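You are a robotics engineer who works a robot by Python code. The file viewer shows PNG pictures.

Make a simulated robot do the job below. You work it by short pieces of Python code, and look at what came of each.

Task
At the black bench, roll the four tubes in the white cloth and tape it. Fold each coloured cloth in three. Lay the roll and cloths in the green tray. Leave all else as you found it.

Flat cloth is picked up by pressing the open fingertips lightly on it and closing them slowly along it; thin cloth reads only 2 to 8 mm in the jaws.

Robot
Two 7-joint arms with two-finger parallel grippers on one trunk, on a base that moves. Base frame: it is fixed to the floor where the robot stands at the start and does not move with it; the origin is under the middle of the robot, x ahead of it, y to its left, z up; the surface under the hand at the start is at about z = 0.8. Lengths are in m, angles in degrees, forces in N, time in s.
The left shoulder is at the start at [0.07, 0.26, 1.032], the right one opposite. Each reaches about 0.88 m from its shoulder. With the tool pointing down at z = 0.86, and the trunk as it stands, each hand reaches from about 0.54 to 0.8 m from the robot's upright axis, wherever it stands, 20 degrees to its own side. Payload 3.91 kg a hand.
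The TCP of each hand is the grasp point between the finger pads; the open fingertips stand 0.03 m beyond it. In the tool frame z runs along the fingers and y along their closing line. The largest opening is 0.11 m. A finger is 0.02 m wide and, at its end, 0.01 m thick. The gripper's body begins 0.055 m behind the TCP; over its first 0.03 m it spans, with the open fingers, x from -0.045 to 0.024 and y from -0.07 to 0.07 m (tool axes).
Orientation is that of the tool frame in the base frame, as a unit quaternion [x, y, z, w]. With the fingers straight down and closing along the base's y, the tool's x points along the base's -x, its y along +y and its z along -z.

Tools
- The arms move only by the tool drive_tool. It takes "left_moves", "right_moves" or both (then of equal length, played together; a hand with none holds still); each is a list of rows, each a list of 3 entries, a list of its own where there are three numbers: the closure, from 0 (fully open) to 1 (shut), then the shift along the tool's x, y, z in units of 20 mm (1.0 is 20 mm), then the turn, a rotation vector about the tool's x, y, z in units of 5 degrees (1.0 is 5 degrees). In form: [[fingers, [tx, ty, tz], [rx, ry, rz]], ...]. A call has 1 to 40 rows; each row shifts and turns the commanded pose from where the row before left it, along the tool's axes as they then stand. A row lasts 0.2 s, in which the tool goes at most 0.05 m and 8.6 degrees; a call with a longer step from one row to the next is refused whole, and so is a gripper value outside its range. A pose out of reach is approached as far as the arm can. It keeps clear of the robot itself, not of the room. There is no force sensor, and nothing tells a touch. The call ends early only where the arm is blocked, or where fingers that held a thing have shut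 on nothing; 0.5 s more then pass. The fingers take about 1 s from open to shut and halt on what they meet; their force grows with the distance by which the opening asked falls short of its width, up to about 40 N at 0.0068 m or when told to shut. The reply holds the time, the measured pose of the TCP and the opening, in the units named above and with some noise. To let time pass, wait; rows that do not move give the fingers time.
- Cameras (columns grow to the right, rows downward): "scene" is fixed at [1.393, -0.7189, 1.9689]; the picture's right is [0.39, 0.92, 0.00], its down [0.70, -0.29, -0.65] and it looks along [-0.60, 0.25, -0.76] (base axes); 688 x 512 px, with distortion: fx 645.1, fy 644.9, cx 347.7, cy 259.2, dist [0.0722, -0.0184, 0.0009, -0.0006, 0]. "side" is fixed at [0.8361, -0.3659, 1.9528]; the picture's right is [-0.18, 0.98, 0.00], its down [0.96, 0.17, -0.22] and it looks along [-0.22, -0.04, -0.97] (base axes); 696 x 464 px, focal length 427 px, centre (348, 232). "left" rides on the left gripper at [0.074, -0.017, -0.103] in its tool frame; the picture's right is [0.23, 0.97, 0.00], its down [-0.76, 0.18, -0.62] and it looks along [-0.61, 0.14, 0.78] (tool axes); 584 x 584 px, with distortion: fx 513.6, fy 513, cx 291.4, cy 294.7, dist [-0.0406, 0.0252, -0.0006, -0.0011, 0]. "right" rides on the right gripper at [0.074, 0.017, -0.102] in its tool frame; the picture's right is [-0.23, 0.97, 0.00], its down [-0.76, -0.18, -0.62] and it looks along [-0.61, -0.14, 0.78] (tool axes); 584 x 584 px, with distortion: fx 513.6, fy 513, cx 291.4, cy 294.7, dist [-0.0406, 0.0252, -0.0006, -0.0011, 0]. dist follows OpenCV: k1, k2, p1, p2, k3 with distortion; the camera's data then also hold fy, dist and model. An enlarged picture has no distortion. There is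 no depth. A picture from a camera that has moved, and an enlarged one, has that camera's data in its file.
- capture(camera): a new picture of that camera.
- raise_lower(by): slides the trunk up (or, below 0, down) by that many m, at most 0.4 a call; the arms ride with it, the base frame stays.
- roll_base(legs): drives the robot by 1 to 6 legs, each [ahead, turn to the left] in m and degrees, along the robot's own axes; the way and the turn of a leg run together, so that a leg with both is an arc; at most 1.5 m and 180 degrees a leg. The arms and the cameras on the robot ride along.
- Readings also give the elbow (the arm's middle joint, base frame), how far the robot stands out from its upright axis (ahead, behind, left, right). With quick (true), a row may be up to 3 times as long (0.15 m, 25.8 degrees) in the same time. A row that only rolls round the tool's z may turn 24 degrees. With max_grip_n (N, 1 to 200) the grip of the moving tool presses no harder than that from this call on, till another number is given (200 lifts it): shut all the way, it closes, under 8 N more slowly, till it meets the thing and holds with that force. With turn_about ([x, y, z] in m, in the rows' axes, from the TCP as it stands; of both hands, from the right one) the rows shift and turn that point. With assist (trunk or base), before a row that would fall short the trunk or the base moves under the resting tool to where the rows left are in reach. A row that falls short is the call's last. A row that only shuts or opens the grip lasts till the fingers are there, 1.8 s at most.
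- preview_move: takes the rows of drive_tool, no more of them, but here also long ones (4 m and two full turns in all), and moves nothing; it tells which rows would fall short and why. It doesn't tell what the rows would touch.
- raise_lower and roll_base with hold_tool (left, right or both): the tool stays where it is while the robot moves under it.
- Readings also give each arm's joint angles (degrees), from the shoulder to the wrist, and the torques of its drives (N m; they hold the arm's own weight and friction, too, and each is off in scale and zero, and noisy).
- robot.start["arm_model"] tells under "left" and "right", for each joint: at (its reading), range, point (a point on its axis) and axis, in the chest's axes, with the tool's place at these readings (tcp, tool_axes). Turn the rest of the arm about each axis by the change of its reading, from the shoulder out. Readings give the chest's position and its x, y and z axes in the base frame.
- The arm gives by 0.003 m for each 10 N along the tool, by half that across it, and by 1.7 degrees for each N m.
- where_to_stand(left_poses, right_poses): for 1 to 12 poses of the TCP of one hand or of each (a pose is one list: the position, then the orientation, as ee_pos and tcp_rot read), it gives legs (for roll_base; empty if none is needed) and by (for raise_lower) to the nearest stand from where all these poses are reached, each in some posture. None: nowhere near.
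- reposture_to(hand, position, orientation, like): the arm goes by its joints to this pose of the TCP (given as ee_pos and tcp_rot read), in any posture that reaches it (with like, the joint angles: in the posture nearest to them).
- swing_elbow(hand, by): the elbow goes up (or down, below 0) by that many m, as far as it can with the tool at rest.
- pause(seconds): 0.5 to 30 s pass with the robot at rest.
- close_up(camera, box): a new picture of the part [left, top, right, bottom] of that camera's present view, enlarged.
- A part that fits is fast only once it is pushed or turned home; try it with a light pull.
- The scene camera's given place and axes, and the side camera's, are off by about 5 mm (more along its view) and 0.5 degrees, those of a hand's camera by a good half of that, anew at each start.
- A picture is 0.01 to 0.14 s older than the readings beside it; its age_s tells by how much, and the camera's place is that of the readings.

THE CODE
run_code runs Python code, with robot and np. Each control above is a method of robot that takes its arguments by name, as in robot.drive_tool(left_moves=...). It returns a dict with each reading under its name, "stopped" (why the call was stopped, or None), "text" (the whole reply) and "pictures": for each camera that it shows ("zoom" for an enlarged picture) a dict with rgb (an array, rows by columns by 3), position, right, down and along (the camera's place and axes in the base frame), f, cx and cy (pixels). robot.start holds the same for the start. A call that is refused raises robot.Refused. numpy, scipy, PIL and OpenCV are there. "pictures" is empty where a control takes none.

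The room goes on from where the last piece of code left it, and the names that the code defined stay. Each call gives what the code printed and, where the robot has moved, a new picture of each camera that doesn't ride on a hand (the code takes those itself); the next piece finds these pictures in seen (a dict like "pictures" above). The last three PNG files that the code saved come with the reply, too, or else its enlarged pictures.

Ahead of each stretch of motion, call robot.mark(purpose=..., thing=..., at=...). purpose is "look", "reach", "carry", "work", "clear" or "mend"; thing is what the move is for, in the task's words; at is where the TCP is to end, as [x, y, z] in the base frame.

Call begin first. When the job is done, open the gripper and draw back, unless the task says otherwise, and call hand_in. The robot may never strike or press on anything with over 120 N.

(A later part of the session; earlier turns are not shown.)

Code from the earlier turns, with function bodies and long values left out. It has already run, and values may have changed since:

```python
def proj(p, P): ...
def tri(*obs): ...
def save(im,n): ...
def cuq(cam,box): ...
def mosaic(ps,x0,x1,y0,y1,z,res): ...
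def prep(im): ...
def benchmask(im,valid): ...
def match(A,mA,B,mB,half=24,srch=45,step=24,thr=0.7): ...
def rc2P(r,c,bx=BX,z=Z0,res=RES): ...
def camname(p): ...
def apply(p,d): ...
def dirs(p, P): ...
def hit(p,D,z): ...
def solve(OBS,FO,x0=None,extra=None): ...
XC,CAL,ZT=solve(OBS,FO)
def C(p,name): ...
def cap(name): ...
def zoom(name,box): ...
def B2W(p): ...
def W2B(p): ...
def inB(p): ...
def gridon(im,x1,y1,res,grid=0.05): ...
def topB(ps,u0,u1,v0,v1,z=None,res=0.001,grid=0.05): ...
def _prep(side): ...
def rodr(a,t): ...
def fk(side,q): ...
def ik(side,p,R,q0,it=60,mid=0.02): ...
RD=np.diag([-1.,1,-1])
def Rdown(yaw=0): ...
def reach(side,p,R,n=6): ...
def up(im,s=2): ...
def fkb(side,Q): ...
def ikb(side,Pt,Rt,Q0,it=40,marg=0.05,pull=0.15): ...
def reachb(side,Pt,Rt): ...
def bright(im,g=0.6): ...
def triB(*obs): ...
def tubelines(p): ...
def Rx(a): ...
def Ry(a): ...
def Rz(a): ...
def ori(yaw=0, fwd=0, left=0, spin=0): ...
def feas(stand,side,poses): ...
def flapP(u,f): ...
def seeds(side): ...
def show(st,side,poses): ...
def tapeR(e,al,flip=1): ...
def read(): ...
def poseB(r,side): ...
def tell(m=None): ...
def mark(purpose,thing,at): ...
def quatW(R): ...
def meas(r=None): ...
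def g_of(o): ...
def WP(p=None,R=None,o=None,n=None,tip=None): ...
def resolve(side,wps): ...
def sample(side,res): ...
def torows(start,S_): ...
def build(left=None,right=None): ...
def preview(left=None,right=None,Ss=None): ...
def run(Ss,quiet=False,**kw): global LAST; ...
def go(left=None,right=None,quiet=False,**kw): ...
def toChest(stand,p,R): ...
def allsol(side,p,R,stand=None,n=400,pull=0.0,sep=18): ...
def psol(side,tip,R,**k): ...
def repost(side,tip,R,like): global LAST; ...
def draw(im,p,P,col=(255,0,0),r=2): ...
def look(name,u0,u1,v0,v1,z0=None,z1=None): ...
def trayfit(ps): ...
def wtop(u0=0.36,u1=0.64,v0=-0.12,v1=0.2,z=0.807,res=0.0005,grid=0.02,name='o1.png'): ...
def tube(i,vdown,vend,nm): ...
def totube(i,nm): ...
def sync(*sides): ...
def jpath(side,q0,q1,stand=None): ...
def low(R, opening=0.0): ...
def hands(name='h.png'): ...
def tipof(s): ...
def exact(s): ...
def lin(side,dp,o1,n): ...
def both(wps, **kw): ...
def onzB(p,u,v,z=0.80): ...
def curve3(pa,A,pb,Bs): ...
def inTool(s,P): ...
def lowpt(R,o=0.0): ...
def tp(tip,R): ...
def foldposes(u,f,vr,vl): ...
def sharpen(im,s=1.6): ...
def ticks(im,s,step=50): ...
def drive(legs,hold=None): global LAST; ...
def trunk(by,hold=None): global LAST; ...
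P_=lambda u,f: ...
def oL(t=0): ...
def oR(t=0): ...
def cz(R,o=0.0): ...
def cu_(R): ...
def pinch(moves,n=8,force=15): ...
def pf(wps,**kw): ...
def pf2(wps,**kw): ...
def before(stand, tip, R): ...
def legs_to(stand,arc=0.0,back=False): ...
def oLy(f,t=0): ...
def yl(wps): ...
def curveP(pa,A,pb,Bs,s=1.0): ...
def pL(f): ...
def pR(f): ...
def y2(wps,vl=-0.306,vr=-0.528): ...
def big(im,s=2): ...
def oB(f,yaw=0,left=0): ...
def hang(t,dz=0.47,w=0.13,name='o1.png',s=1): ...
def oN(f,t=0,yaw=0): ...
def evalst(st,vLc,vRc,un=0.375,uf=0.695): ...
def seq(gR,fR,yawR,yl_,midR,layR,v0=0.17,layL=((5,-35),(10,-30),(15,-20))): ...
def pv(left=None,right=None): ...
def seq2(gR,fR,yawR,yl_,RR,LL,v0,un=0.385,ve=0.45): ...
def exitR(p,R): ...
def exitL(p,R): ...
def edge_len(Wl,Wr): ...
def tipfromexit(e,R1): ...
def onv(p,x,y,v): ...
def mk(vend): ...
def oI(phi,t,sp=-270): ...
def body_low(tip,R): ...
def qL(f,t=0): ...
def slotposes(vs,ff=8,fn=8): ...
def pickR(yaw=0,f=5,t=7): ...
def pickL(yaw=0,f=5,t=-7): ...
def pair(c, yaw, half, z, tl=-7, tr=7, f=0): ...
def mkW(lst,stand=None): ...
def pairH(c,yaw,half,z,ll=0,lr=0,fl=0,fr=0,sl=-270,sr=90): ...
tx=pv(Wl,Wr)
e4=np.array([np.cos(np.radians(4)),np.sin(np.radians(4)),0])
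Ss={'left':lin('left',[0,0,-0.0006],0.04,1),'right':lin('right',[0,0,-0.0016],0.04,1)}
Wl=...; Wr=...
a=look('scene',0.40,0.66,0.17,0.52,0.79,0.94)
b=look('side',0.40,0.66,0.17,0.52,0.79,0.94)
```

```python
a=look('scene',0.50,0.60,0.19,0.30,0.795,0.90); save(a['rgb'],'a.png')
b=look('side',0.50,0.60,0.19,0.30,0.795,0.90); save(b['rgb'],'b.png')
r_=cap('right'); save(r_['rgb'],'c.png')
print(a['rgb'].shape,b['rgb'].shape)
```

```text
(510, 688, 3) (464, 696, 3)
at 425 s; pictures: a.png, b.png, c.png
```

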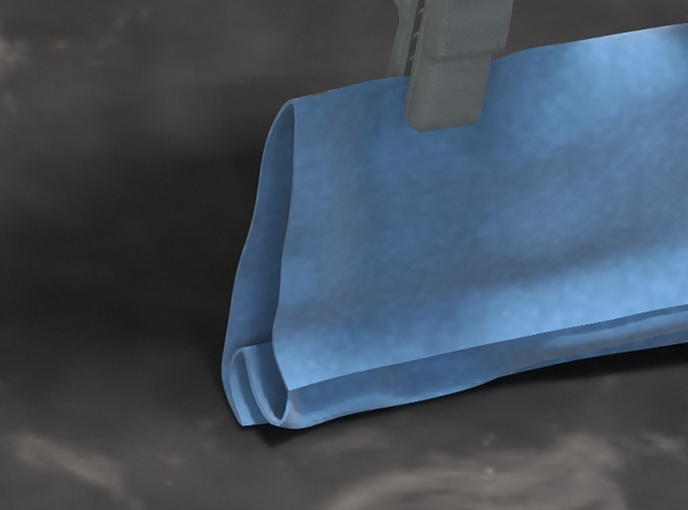

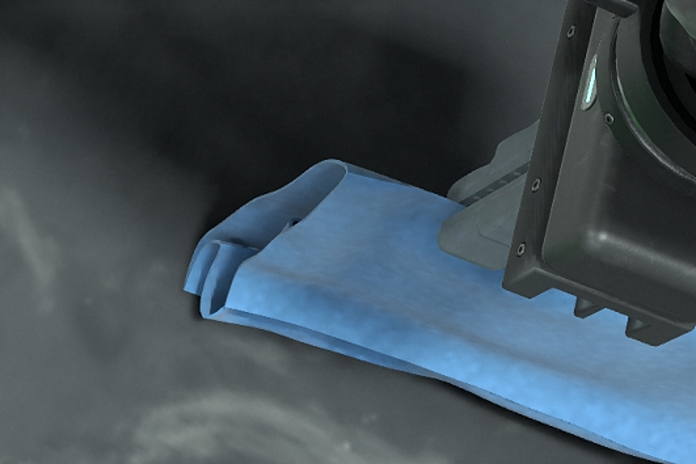

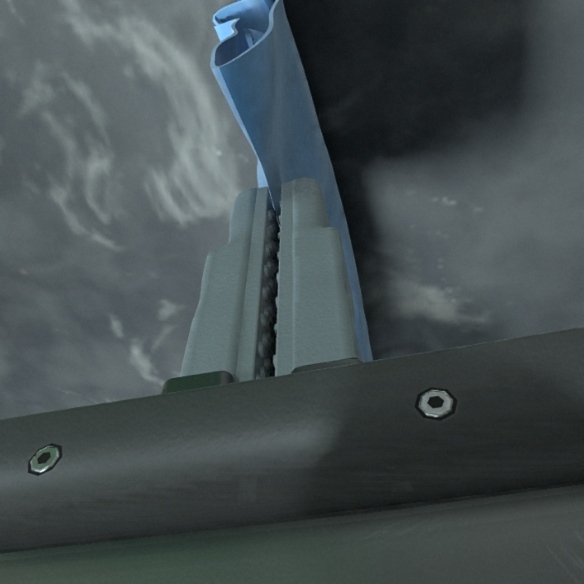

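```python
print('apex',triB((a,293,99),(b,335,161)))
print('A corner',triB((a,289,389),(b,226,307)))
print('M bottom',triB((a,243,425),(b,186,292)))
print('pleat top',triB((a,243,348),(b,218,242)))
print('pleat bottom',triB((a,283,427),(b,203,318)))
a2=look('scene',0.48,0.60,0.39,0.51,0.795,0.93); save(a2['rgb'],'a.png')
b2=look('side',0.48,0.60,0.39,0.51,0.795,0.93); save(b2['rgb'],'b.png')
l_=cap('left'); save(l_['rgb'],'c.png')
```

```text
apex (array([0.5492, 0.2157, 0.9169]), [0.0023, 0.0023])
A corner (array([0.5795, 0.2281, 0.8222]), [0.0003, 0.0003])
M bottom (array([0.575 , 0.2195, 0.8015]), [0.0006, 0.0006])
pleat top (array([0.5597, 0.2187, 0.8197]), [0.0007, 0.0007])
pleat bottom (array([0.5828, 0.2273, 0.8086]), [0.0005, 0.0005])
at 425 s; pictures: a.png, b.png, c.png
```

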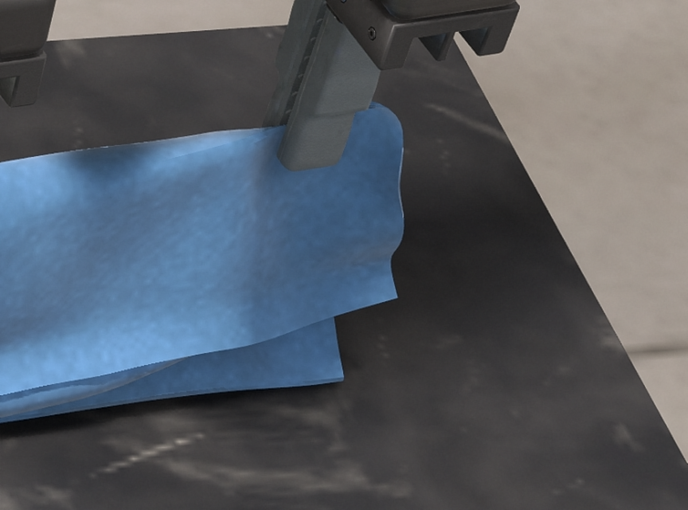

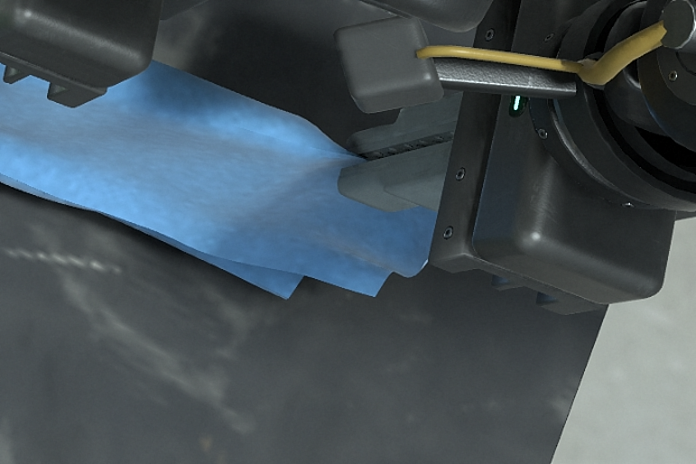

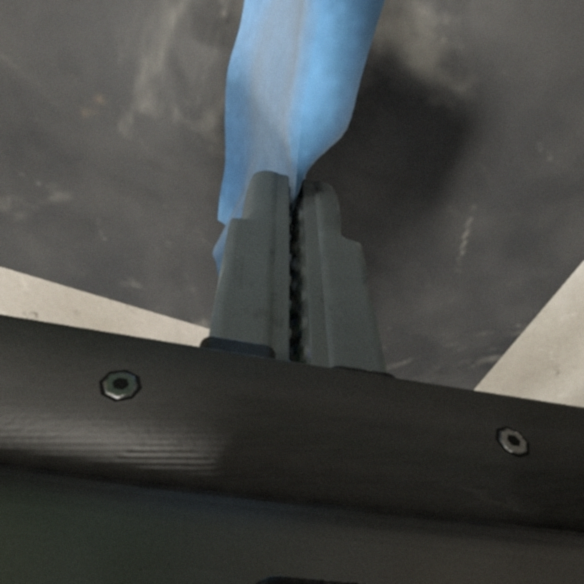

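```python
vc=0.346
full=[(pairH((0.60,vc),3,0.085,1.01,8,10),6),(pairH((0.69,vc),0,0.085,1.06,12,12),6),
      (pairH((0.68,vc),0,0.085,1.025,12,12),3),(pairH((0.62,vc),0,0.085,0.975,10,10),4),(pairH((0.555,vc),0,0.085,0.912,10,10),5),(pairH((0.548,vc),0,0.085,0.888,12,12),2),(pairH((0.475,vc),0,0.085,0.812,20,20),6)]
Wl,Wr=mkW(full); t=pv(Wl,Wr); print(t[:600])
if 'every row' in t:
    mark('mend','blue cloth',[0.69,vc,1.09])
    Wl,Wr=mkW(full[:2]); go(Wl,Wr)
    LAST=robot.pause(seconds=1.5)
    a=look('scene',0.55,0.78,0.17,0.52,0.79,1.10); save(a['rgb'],'a.png')
    b=look('side',0.55,0.78,0.17,0.52,0.79,1.10); save(b['rgb'],'b.png')
    hands('h.png')
```

```text
every row is in reach
left tip [0.6902 0.4316 1.0599] err mm [ 0.3  0.8 -0. ] deg 0.4 open 0.0023 q [  90.   13. -106.   83.  -69.   -9. -116.] tq [27.8 -0.8  3.9  1.3 -0.1 -0.2 -0.3]
right tip [0.6896 0.2628 1.0599] err mm [-0.4  1.8 -0.1] deg 0.3 open 0.0023 q [  92.    5. -111.   84.  -69.   -8.   86.] tq [23.1  1.5  7.6 -1.3  0.  -0.3  0. ]
at 430 s; pictures: scene, side, a.png, b.png, h.png
```

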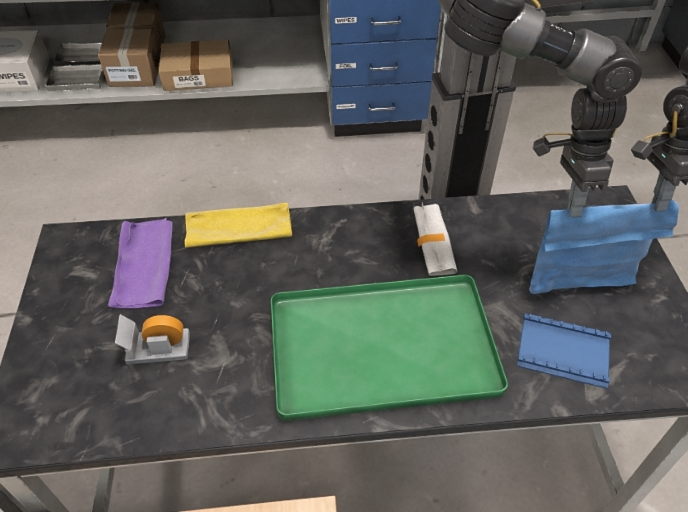

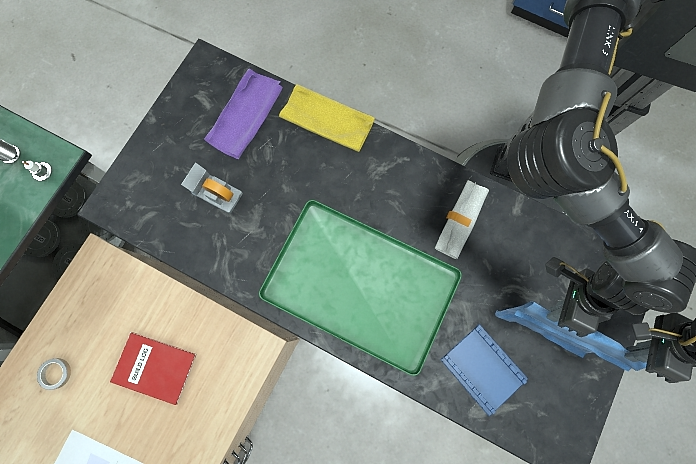

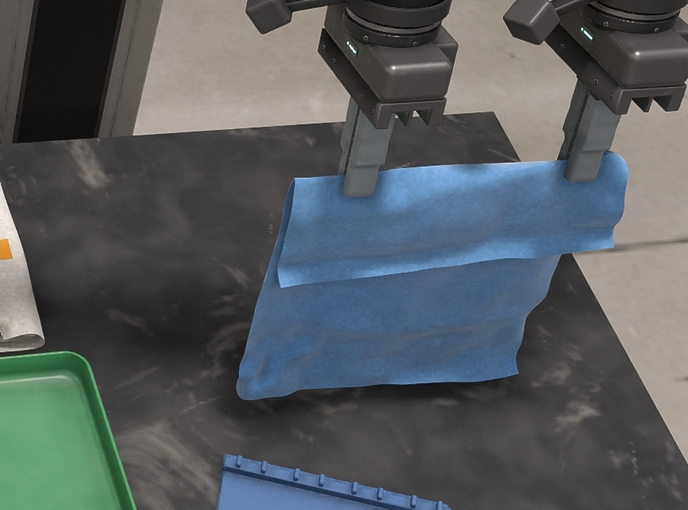

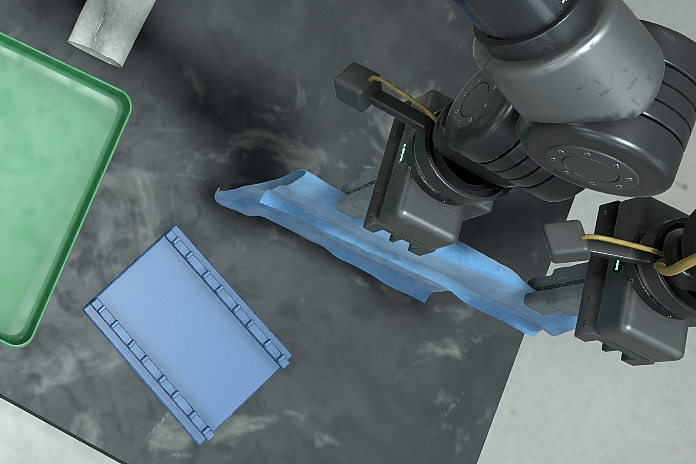

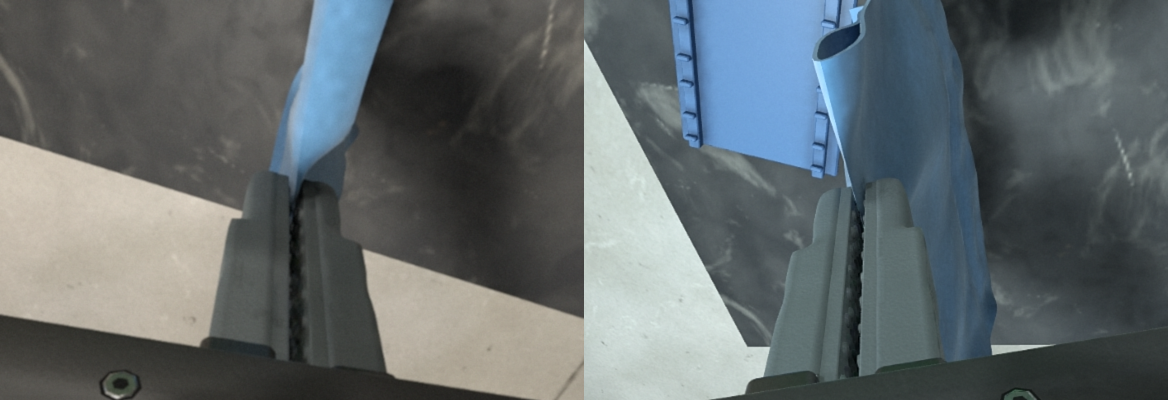

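```python
print('tail L corner',triB((a,517,375),(b,425,302)))
print('tail R corner',triB((a,241,398),(b,216,199)))
print('A R corner',triB((a,279,287),(b,260,203)))
print('apex R',triB((a,294,179),(b,304,170)))
a3=look('scene',0.66,0.74,0.19,0.30,0.80,0.90); save(a3['rgb'],'a.png')
b3=look('side',0.66,0.74,0.19,0.30,0.80,0.90); save(b3['rgb'],'b.png')
rr=cap('right'); z=zoom('right',[180,0,420,240]); save(z['rgb'],'c.png')
```

```text
tail L corner (array([0.6899, 0.4718, 0.8166]), [0.0004, 0.0004])
tail R corner (array([0.6952, 0.2301, 0.8211]), [0.0007, 0.0007])
A R corner (array([0.7085, 0.2224, 0.9769]), [0.0012, 0.0012])
apex R (array([0.6848, 0.2166, 1.0698]), [0.0009, 0.0009])
at 430 s; pictures: a.png, b.png, c.png
```

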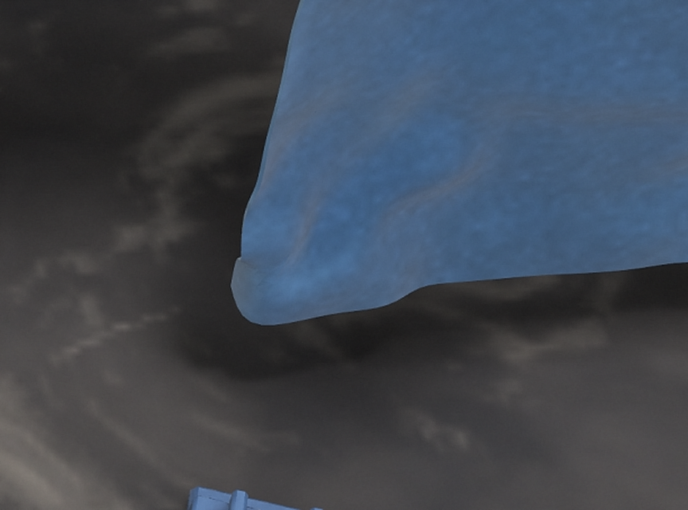

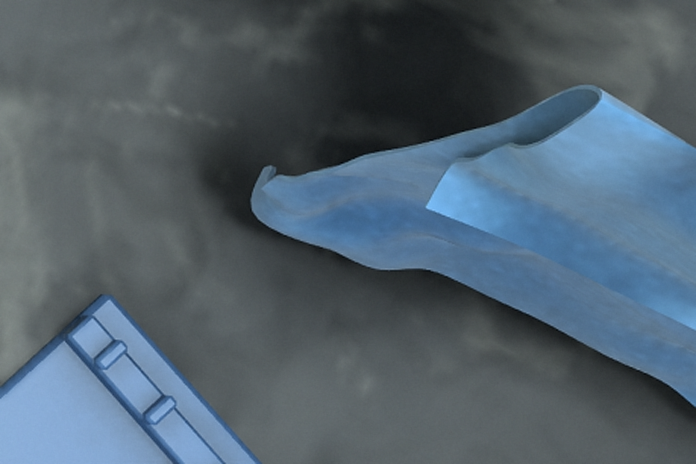

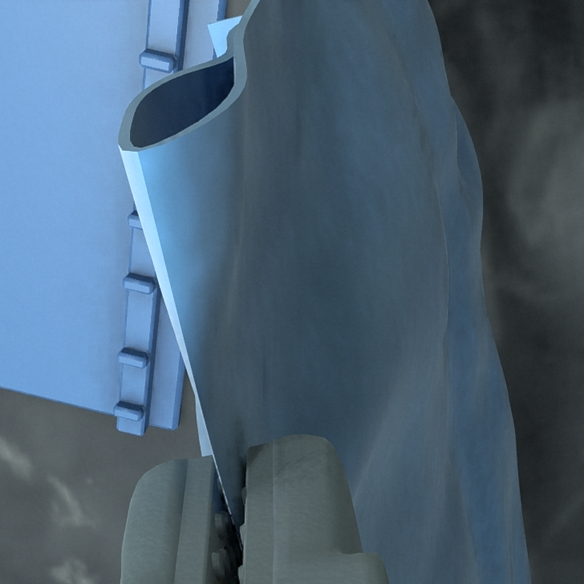

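```python
full=[(pairH((0.682,vc),0,0.085,1.036,12,12),3),(pairH((0.62,vc),0,0.085,0.987,10,10),4),(pairH((0.540,vc),0,0.085,0.908,10,10),6)]
Wl,Wr=mkW(full); t=pv(Wl,Wr); print(t[:300])
if 'every row' in t:
    mark('mend','blue cloth',[0.54,vc,0.938])
    go(Wl,Wr)
    a,b=wtop(0.48,0.76,0.17,0.52,z=0.802,res=0.0005,name='o1.png')
    save(a['rgb'],'a.png')
    hands('h.png')
```

```text
every row is in reach
left tip [0.5396 0.4317 0.9084] err mm [-0.4  0.7  0.4] deg 0.2 open 0.0023 q [  73.   16. -114.  100.  -61.  -31. -105.] tq [23.  -1.5  2.8  3.7 -0.3 -0.1 -0.3]
right tip [0.5397 0.2627 0.9073] err mm [-0.4  1.7 -0.7] deg 0.3 open 0.0023 q [  74.    2. -118.   96.  -65.  -28.  101.] tq [18.5 -0.6  7.3  0.6 -0.  -0.  -0.2]
at 434 s; pictures: scene, side, o1.png, a.png, h.png
```

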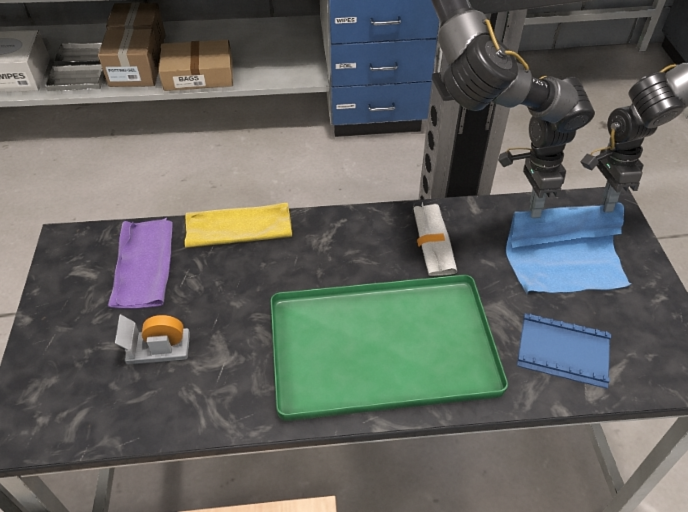

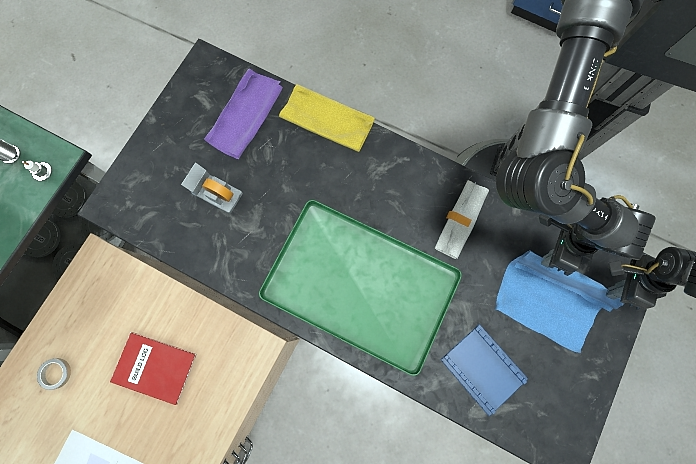

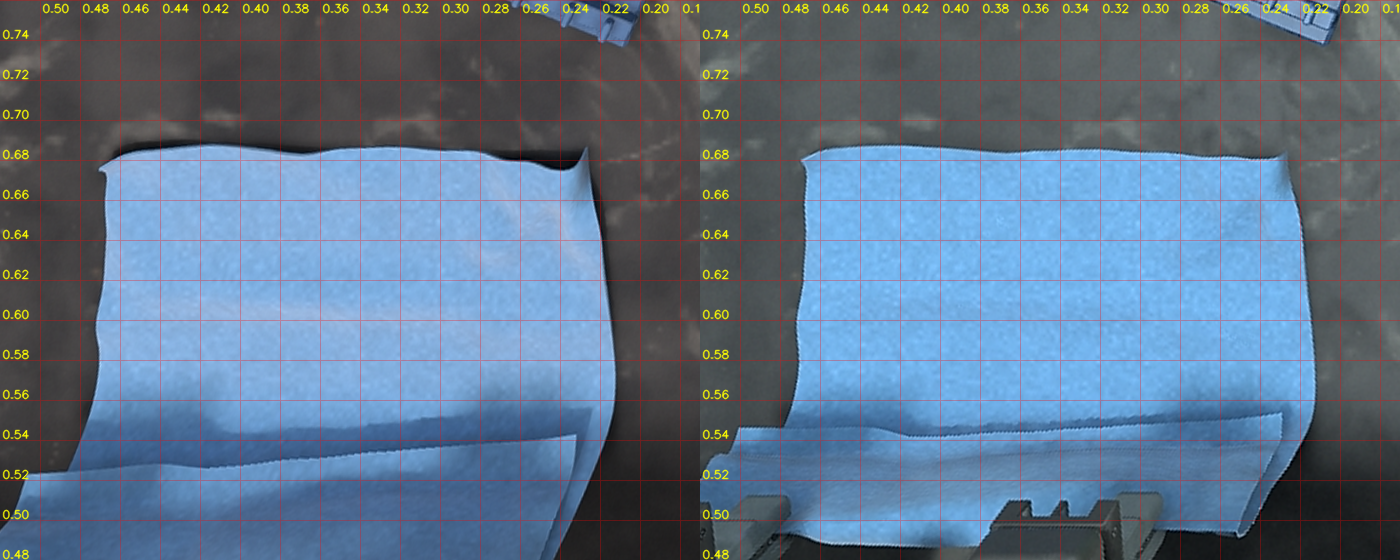

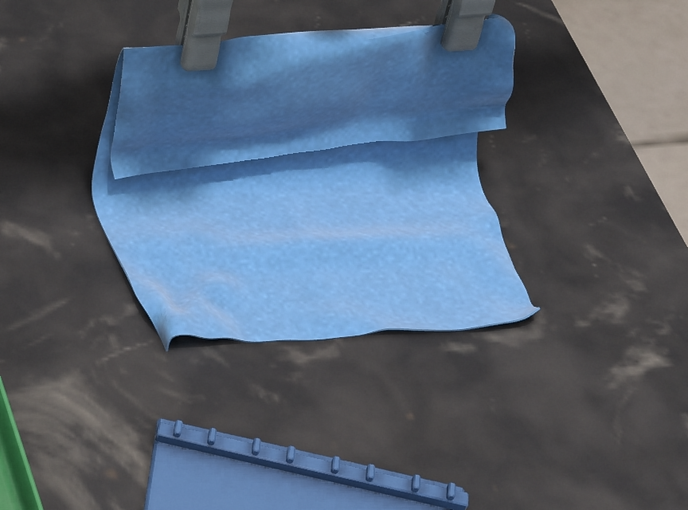

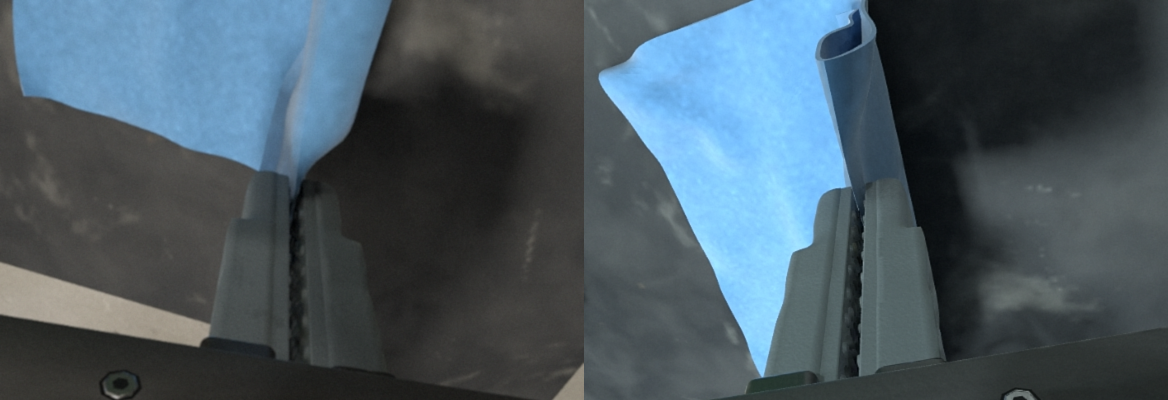

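```python
def tri_top(us,vs,ud,vd,z=0.802):
    # a feature read off the two top-down views
    pa=proj(a,B2W(np.array([[us,vs,z]])))[0]; pb=proj(b,B2W(np.array([[ud,vd,z]])))[0]
    return triB((a,*pa),(b,*pb))
print(tri_top(0.543,0.232,0.553,0.229))
print(tri_top(0.526,0.415,0.542,0.413))
print(tri_top(0.523,0.505,0.546,0.501))
print(tri_top(0.686,0.226,0.684,0.226), tri_top(0.675,0.471,0.680,0.470))
```

```text
(array([0.5586, 0.2242, 0.8201]), [0.0002, 0.0002])
(array([0.5509, 0.3995, 0.8306]), [0.0009, 0.0009])
(array([0.5587, 0.479 , 0.8429]), [0.0007, 0.0007])
(array([0.6833, 0.2273, 0.7983]), [0.0003, 0.0003]) (array([0.6817, 0.4655, 0.811 ]), [0.0001, 0.0001])
at 434 s; pictures: none, as the robot has not moved
```

```python
def HL(u,z,f,v=vc+0.085): return (np.array([u,v,z]),Ry(-f)@Rz(-270)@RD)
def HR(u,z,f,v=vc-0.085): return (np.array([u,v,z]),Ry(-f)@Rz(90)@RD)
full=[((HL(0.542,0.878,8),HR(0.541,0.886,8)),3),((HL(0.518,0.842,5),HR(0.512,0.846,5)),3),((HL(0.490,0.812,1),HR(0.480,0.812,1)),4),((HL(0.487,0.8035,0),HR(0.477,0.8035,0)),2)]
Wl,Wr=mkW(full); t=pv(Wl,Wr); print(t[:300])
if 'every row' in t:
    mark('mend','blue cloth',[0.48,vc,0.834])
    go(Wl,Wr)
    a,b=wtop(0.42,0.72,0.17,0.52,z=0.803,res=0.0005,name='o1.png')
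    save(a['rgb'],'a.png')
    hands('h.png')
```

```text
every row is in reach
left tip [0.4865 0.4312 0.8036] err mm [-0.4  0.2  0.1] deg 0.2 open 0.0023 q [  62.   13. -118.   85.  -53.  -24. -117.] tq [22.3 -1.8  1.9  4.1 -0.3  0.1 -0.3]
right tip [0.4765 0.262  0.8029] err mm [-0.5  1.1 -0.6] deg 0.2 open 0.0023 q [  62.   -0. -123.   81.  -54.  -23.   89.] tq [16.9 -1.2  6.1  1.5  0.1  0.2  0. ]
at 436 s; pictures: scene, side, o1.png, a.png, h.png
```

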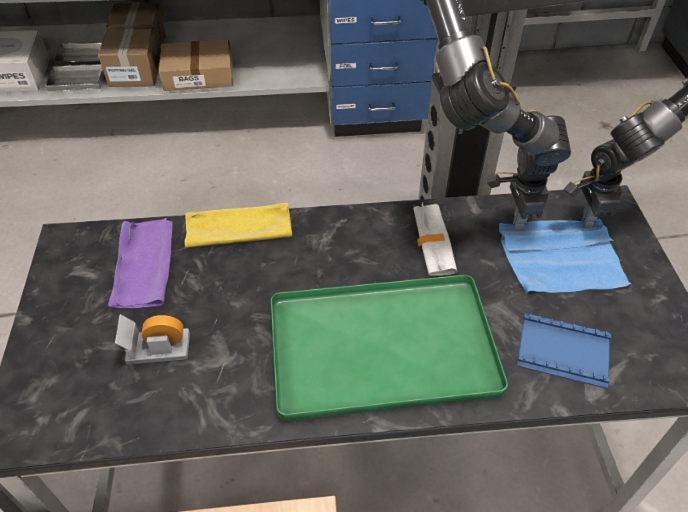

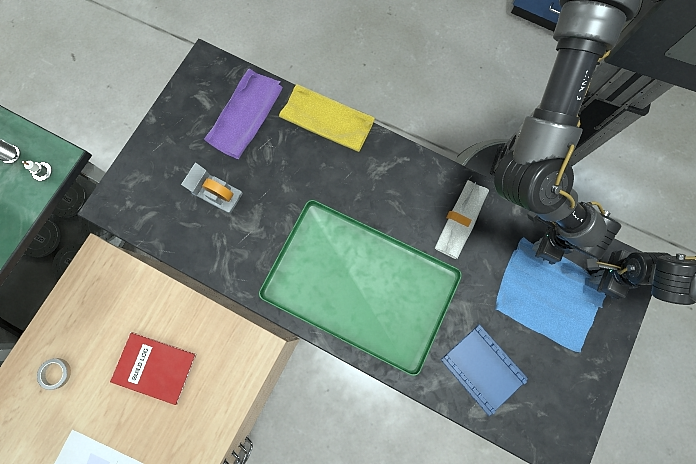

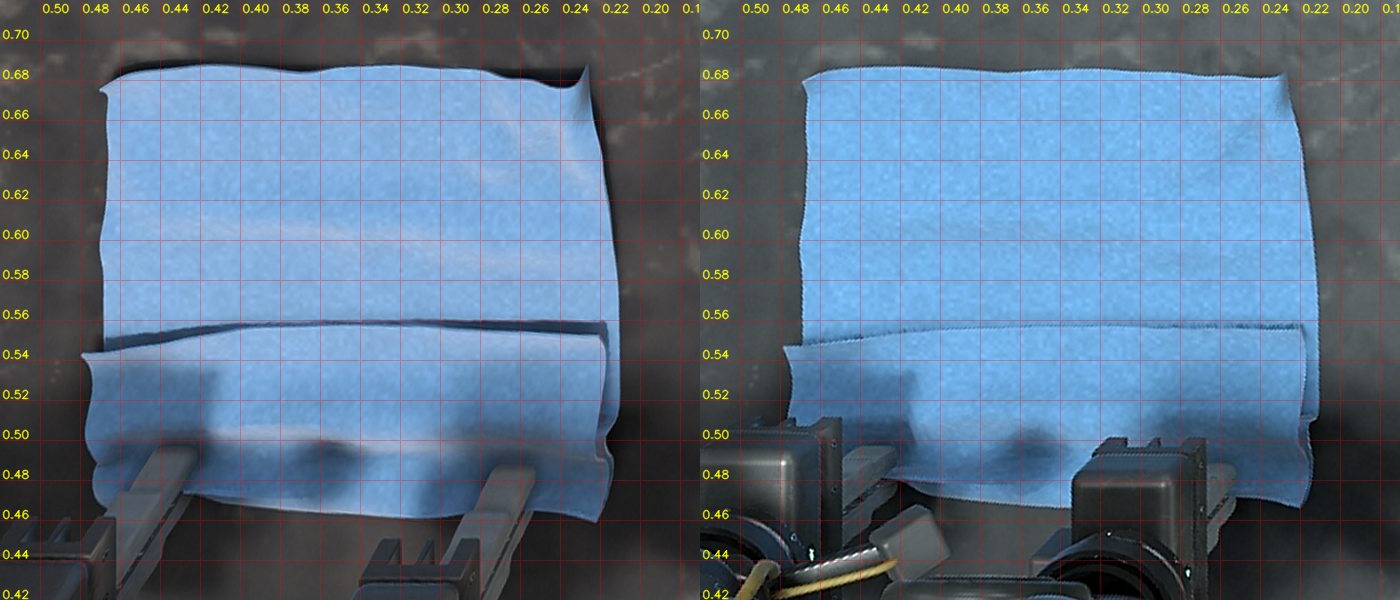

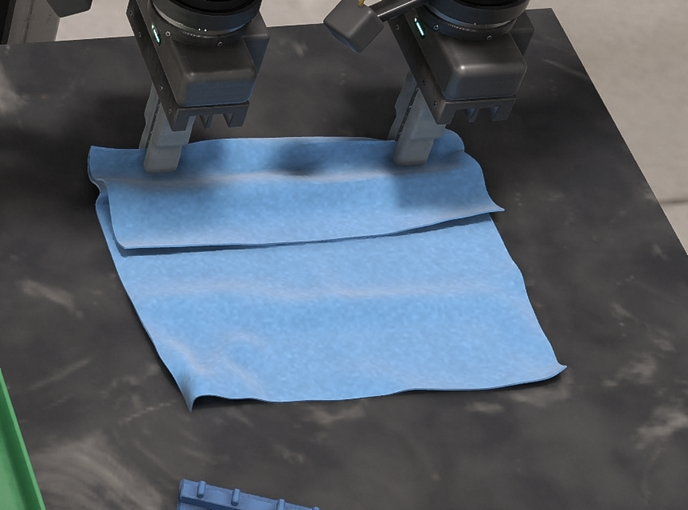

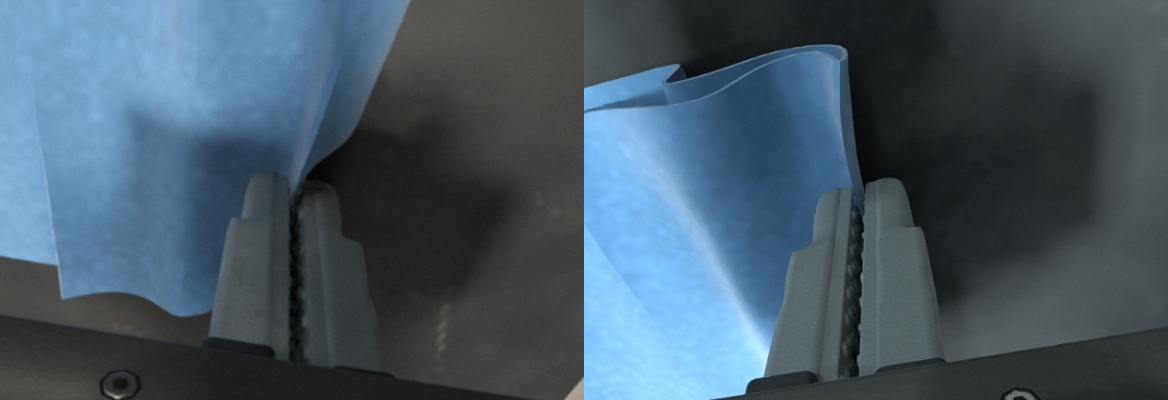

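```python
full=[((HL(0.470,0.814,5),HR(0.464,0.814,5)),3),((HL(0.450,0.809,8),HR(0.448,0.809,8)),4)]
Wl,Wr=mkW(full); t=pv(Wl,Wr); print(t[:300])
if 'every row' in t:
    mark('mend','blue cloth',[0.45,vc,0.839])
    go(Wl,Wr)
    a,b=wtop(0.40,0.72,0.17,0.52,z=0.803,res=0.0005,name='o1.png')
    save(a['rgb'],'a.png')
    hands('h.png')
```

```text
every row is in reach
left tip [0.4499 0.4318 0.8094] err mm [-0.1  1.   0.4] deg 0.3 open 0.0023 q [  59.   17. -120.   97.  -50.  -41. -112.] tq [19.7 -1.3  1.4  4.9 -0.1 -0.1 -0.3]
right tip [0.4484 0.2624 0.808 ] err mm [ 0.5  1.5 -1. ] deg 0.3 open 0.0023 q [  60.   -2. -125.   89.  -58.  -37.   99.] tq [15.7 -1.7  6.3  1.9  0.   0.  -0. ]
at 438 s; pictures: scene, side, o1.png, a.png, h.png
```

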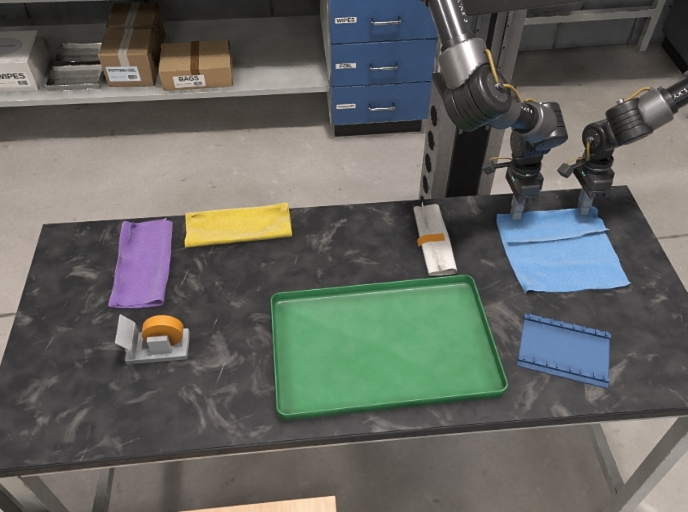

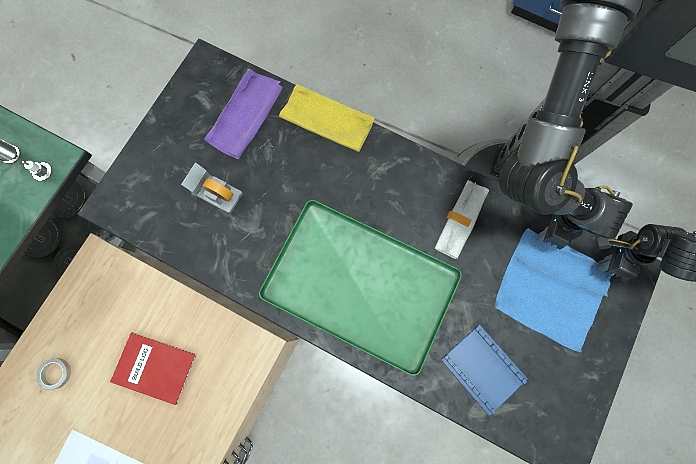

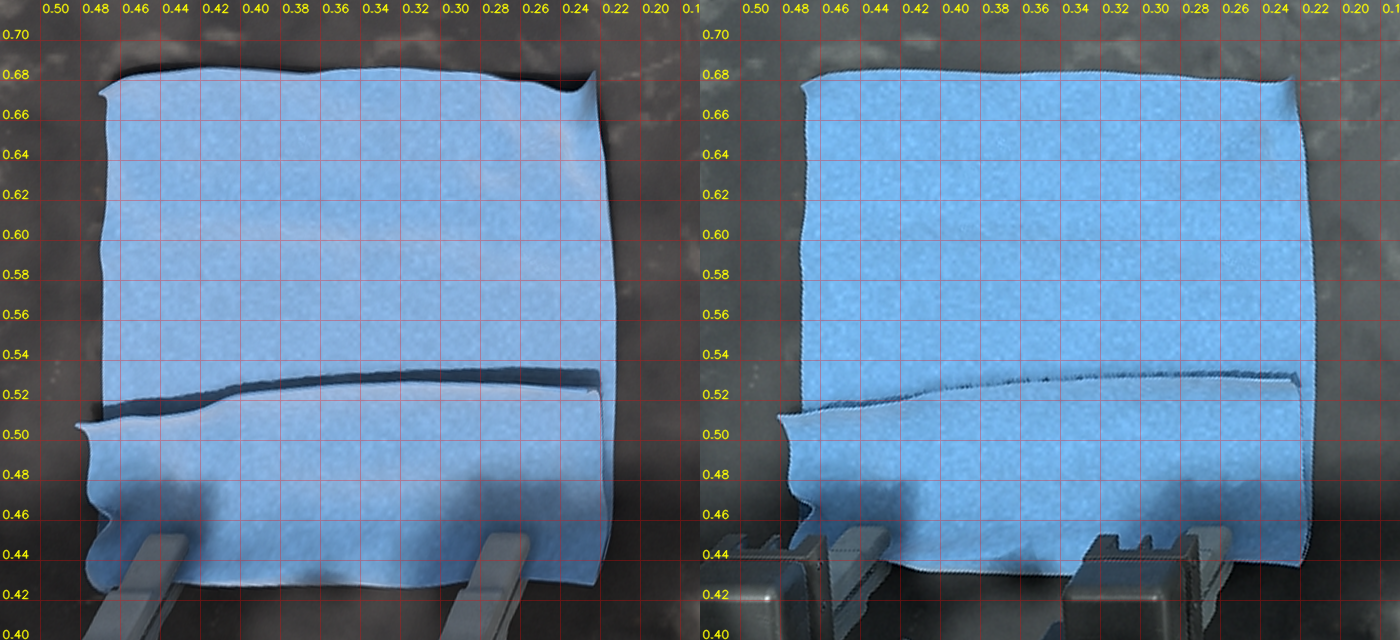

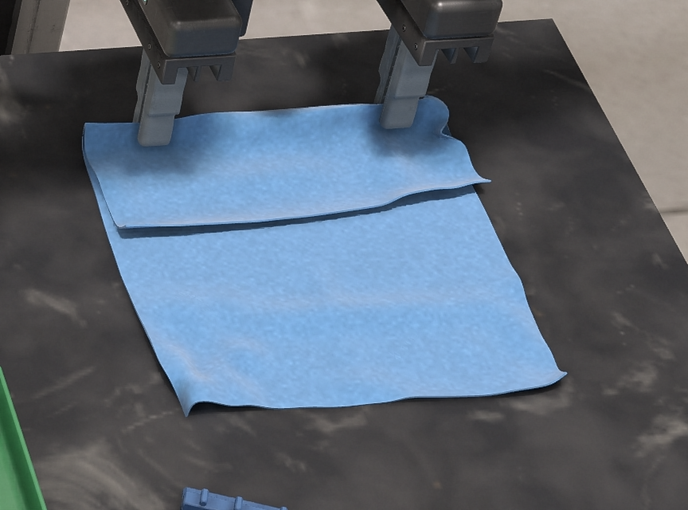

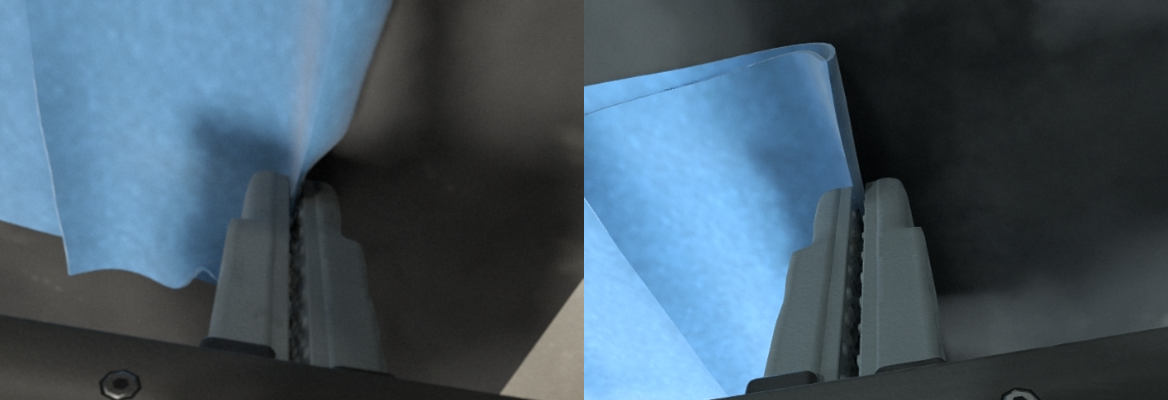

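```python
Wl=[WP(tip=HL(0.443,0.811,8)[0],R=HL(0,0,8)[1],o=0.03,n=3),WP(tip=HL(0.455,0.832,4)[0],R=HL(0,0,4)[1],n=3),WP(tip=HL(0.485,0.822,0)[0],R=HL(0,0,0)[1],n=3),WP(tip=HL(0.488,0.8025,0)[0],n=3)]
Wr=[WP(tip=HR(0.441,0.811,8)[0],R=HR(0,0,8)[1],o=0.03,n=3),WP(tip=HR(0.457,0.832,4)[0],R=HR(0,0,4)[1],n=3),WP(tip=HR(0.495,0.822,0)[0],R=HR(0,0,0)[1],n=3),WP(tip=HR(0.498,0.8025,0)[0],n=3)]
t=pv(Wl,Wr); print(t[:200])
if 'every row' in t:
    mark('mend','blue cloth',[0.493,vc,0.8325])
    go(Wl,Wr)
    a,b=wtop(0.40,0.72,0.17,0.52,z=0.803,res=0.0005,name='o1.png')
    save(a['rgb'],'a.png')
    hands('h.png')
```

```text
every row is in reach
left tip [0.4879 0.4318 0.8031] err mm [-0.2  0.9  0.6] deg 0.2 open 0.0300 q [  61.   14. -118.   85.  -53.  -25. -117.] tq [22.  -0.9  2.1  3.9 -0.3  0.  -0.2]
right tip [0.498  0.2623 0.802 ] err mm [-0.2  1.4 -0.5] deg 0.5 open 0.0304 q [  62.    0. -122.   78.  -53.  -21.   86.] tq [16.8 -2.5  5.8  1.5  0.   0.  -0. ]
at 441 s; pictures: scene, side, o1.png, a.png, h.png
```

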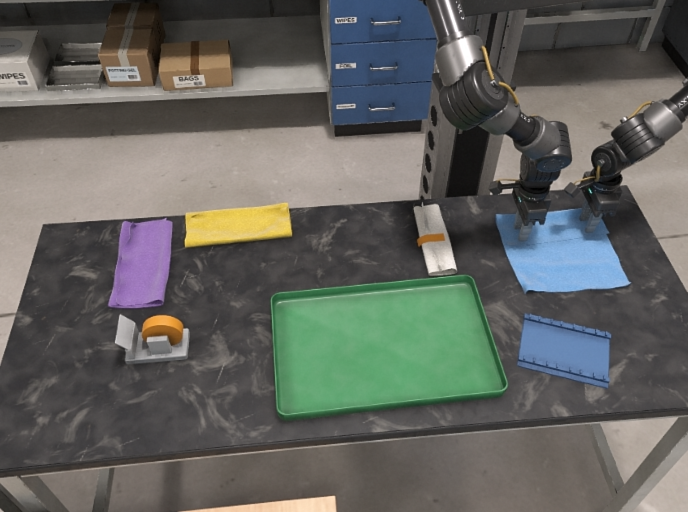

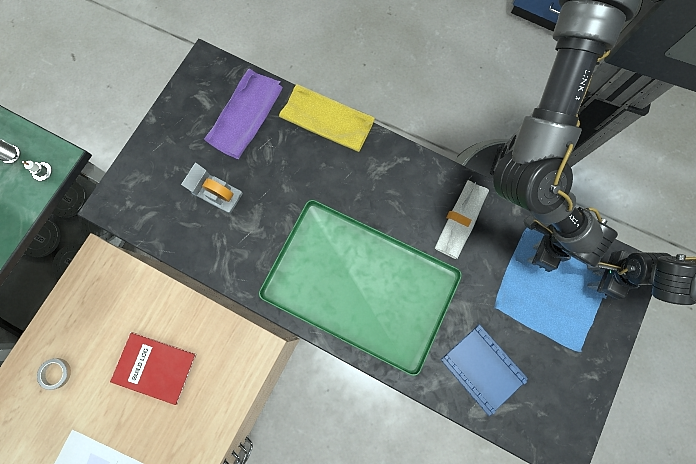

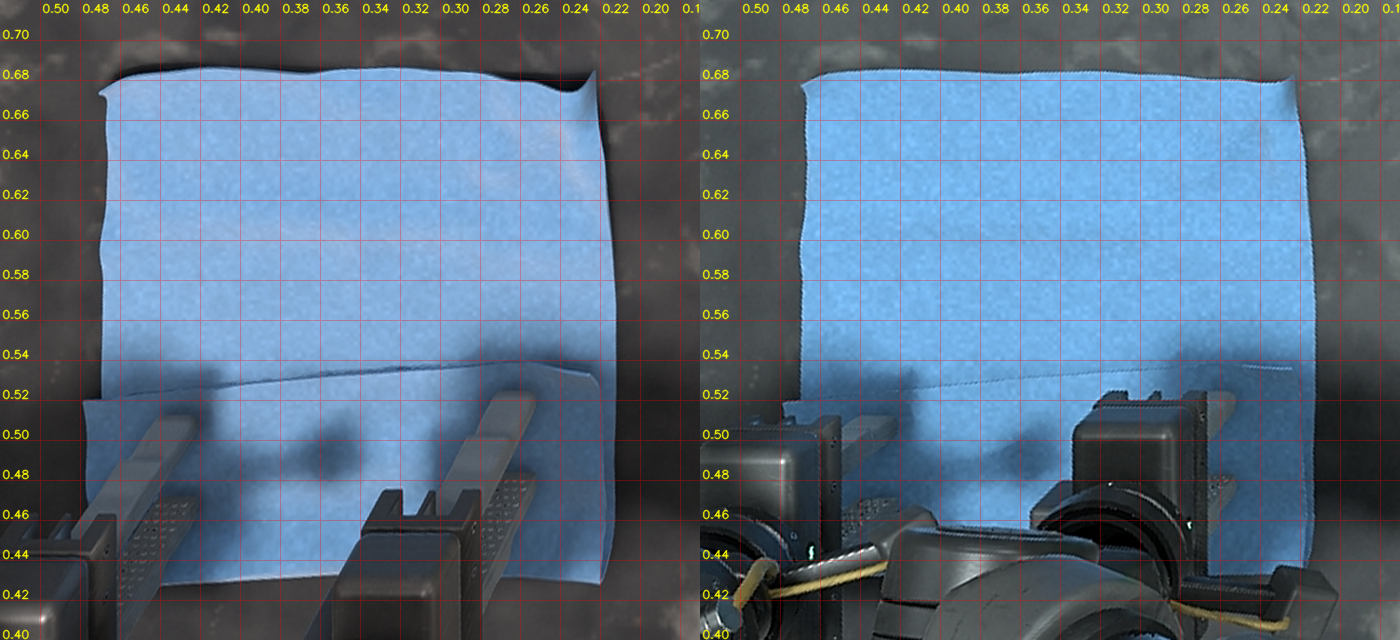

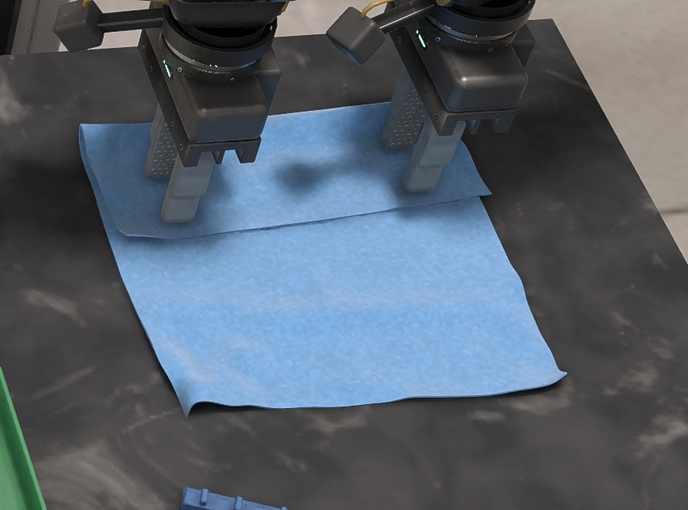

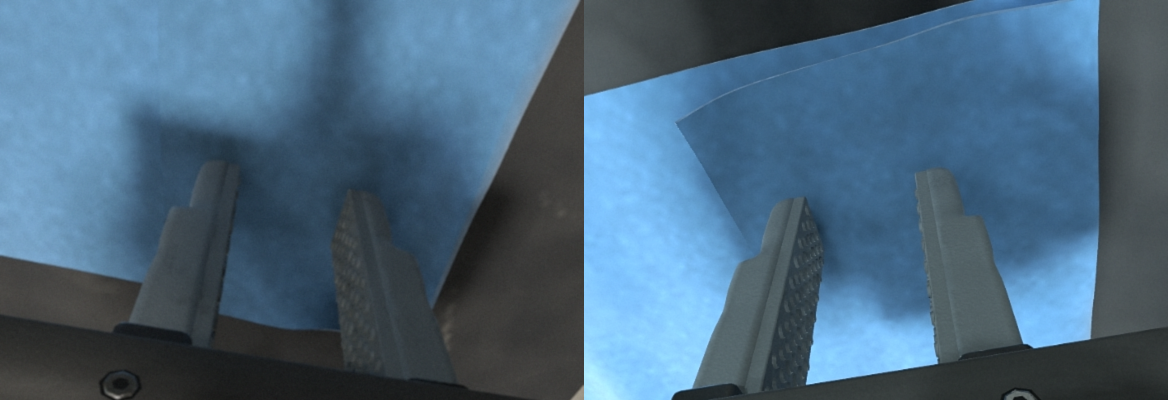

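```python
Wl=[WP(tip=[0.488,vc+0.085,0.8006],n=2)]
Wr=[WP(tip=[0.498,vc-0.085,0.8014],n=2)]
mark('mend','blue cloth',[0.52,vc,0.831])
go(Wl,Wr)
Wl=[WP(tip=[0.519,vc+0.083,0.8006],n=6)]
Wr=[WP(tip=[0.519,vc-0.087,0.8014],n=6)]
go(Wl,Wr)
a,b=wtop(0.40,0.72,0.17,0.52,z=0.803,res=0.0005,name='o1.png')
save(a['rgb'],'a.png')
hands('h.png')
```

```text
left tip [0.488  0.4315 0.8024] err mm [-0.1  0.6  1.8] deg 0.2 open 0.0300 q [  61.   14. -118.   84.  -53.  -25. -117.] tq [20.6 -1.9  1.4  3.1 -0.2  0.1 -0.3]
right tip [0.4981 0.2622 0.8018] err mm [-0.1  1.3  0.4] deg 0.5 open 0.0304 q [  62.    0. -122.   78.  -53.  -21.   86.] tq [16.4 -1.5  5.4  1.2  0.2  0.2 -0.1]
left tip [0.5179 0.4291 0.8024] err mm [-1.2  0.2  1.8] deg 0.2 open 0.0300 q [  62.   12. -117.   78.  -52.  -20. -120.] tq [22.8 -2.   1.6  2.3 -0.1 -0.  -0.4]
right tip [0.5185 0.2601 0.8017] err mm [-0.7  1.2  0.3] deg 0.5 open 0.0304 q [  63.    0. -122.   74.  -53.  -18.   83.] tq [18.5 -1.5  5.2  0.6  0.  -0.  -0. ]
at 443 s; pictures: scene, side, o1.png, a.png, h.png
```

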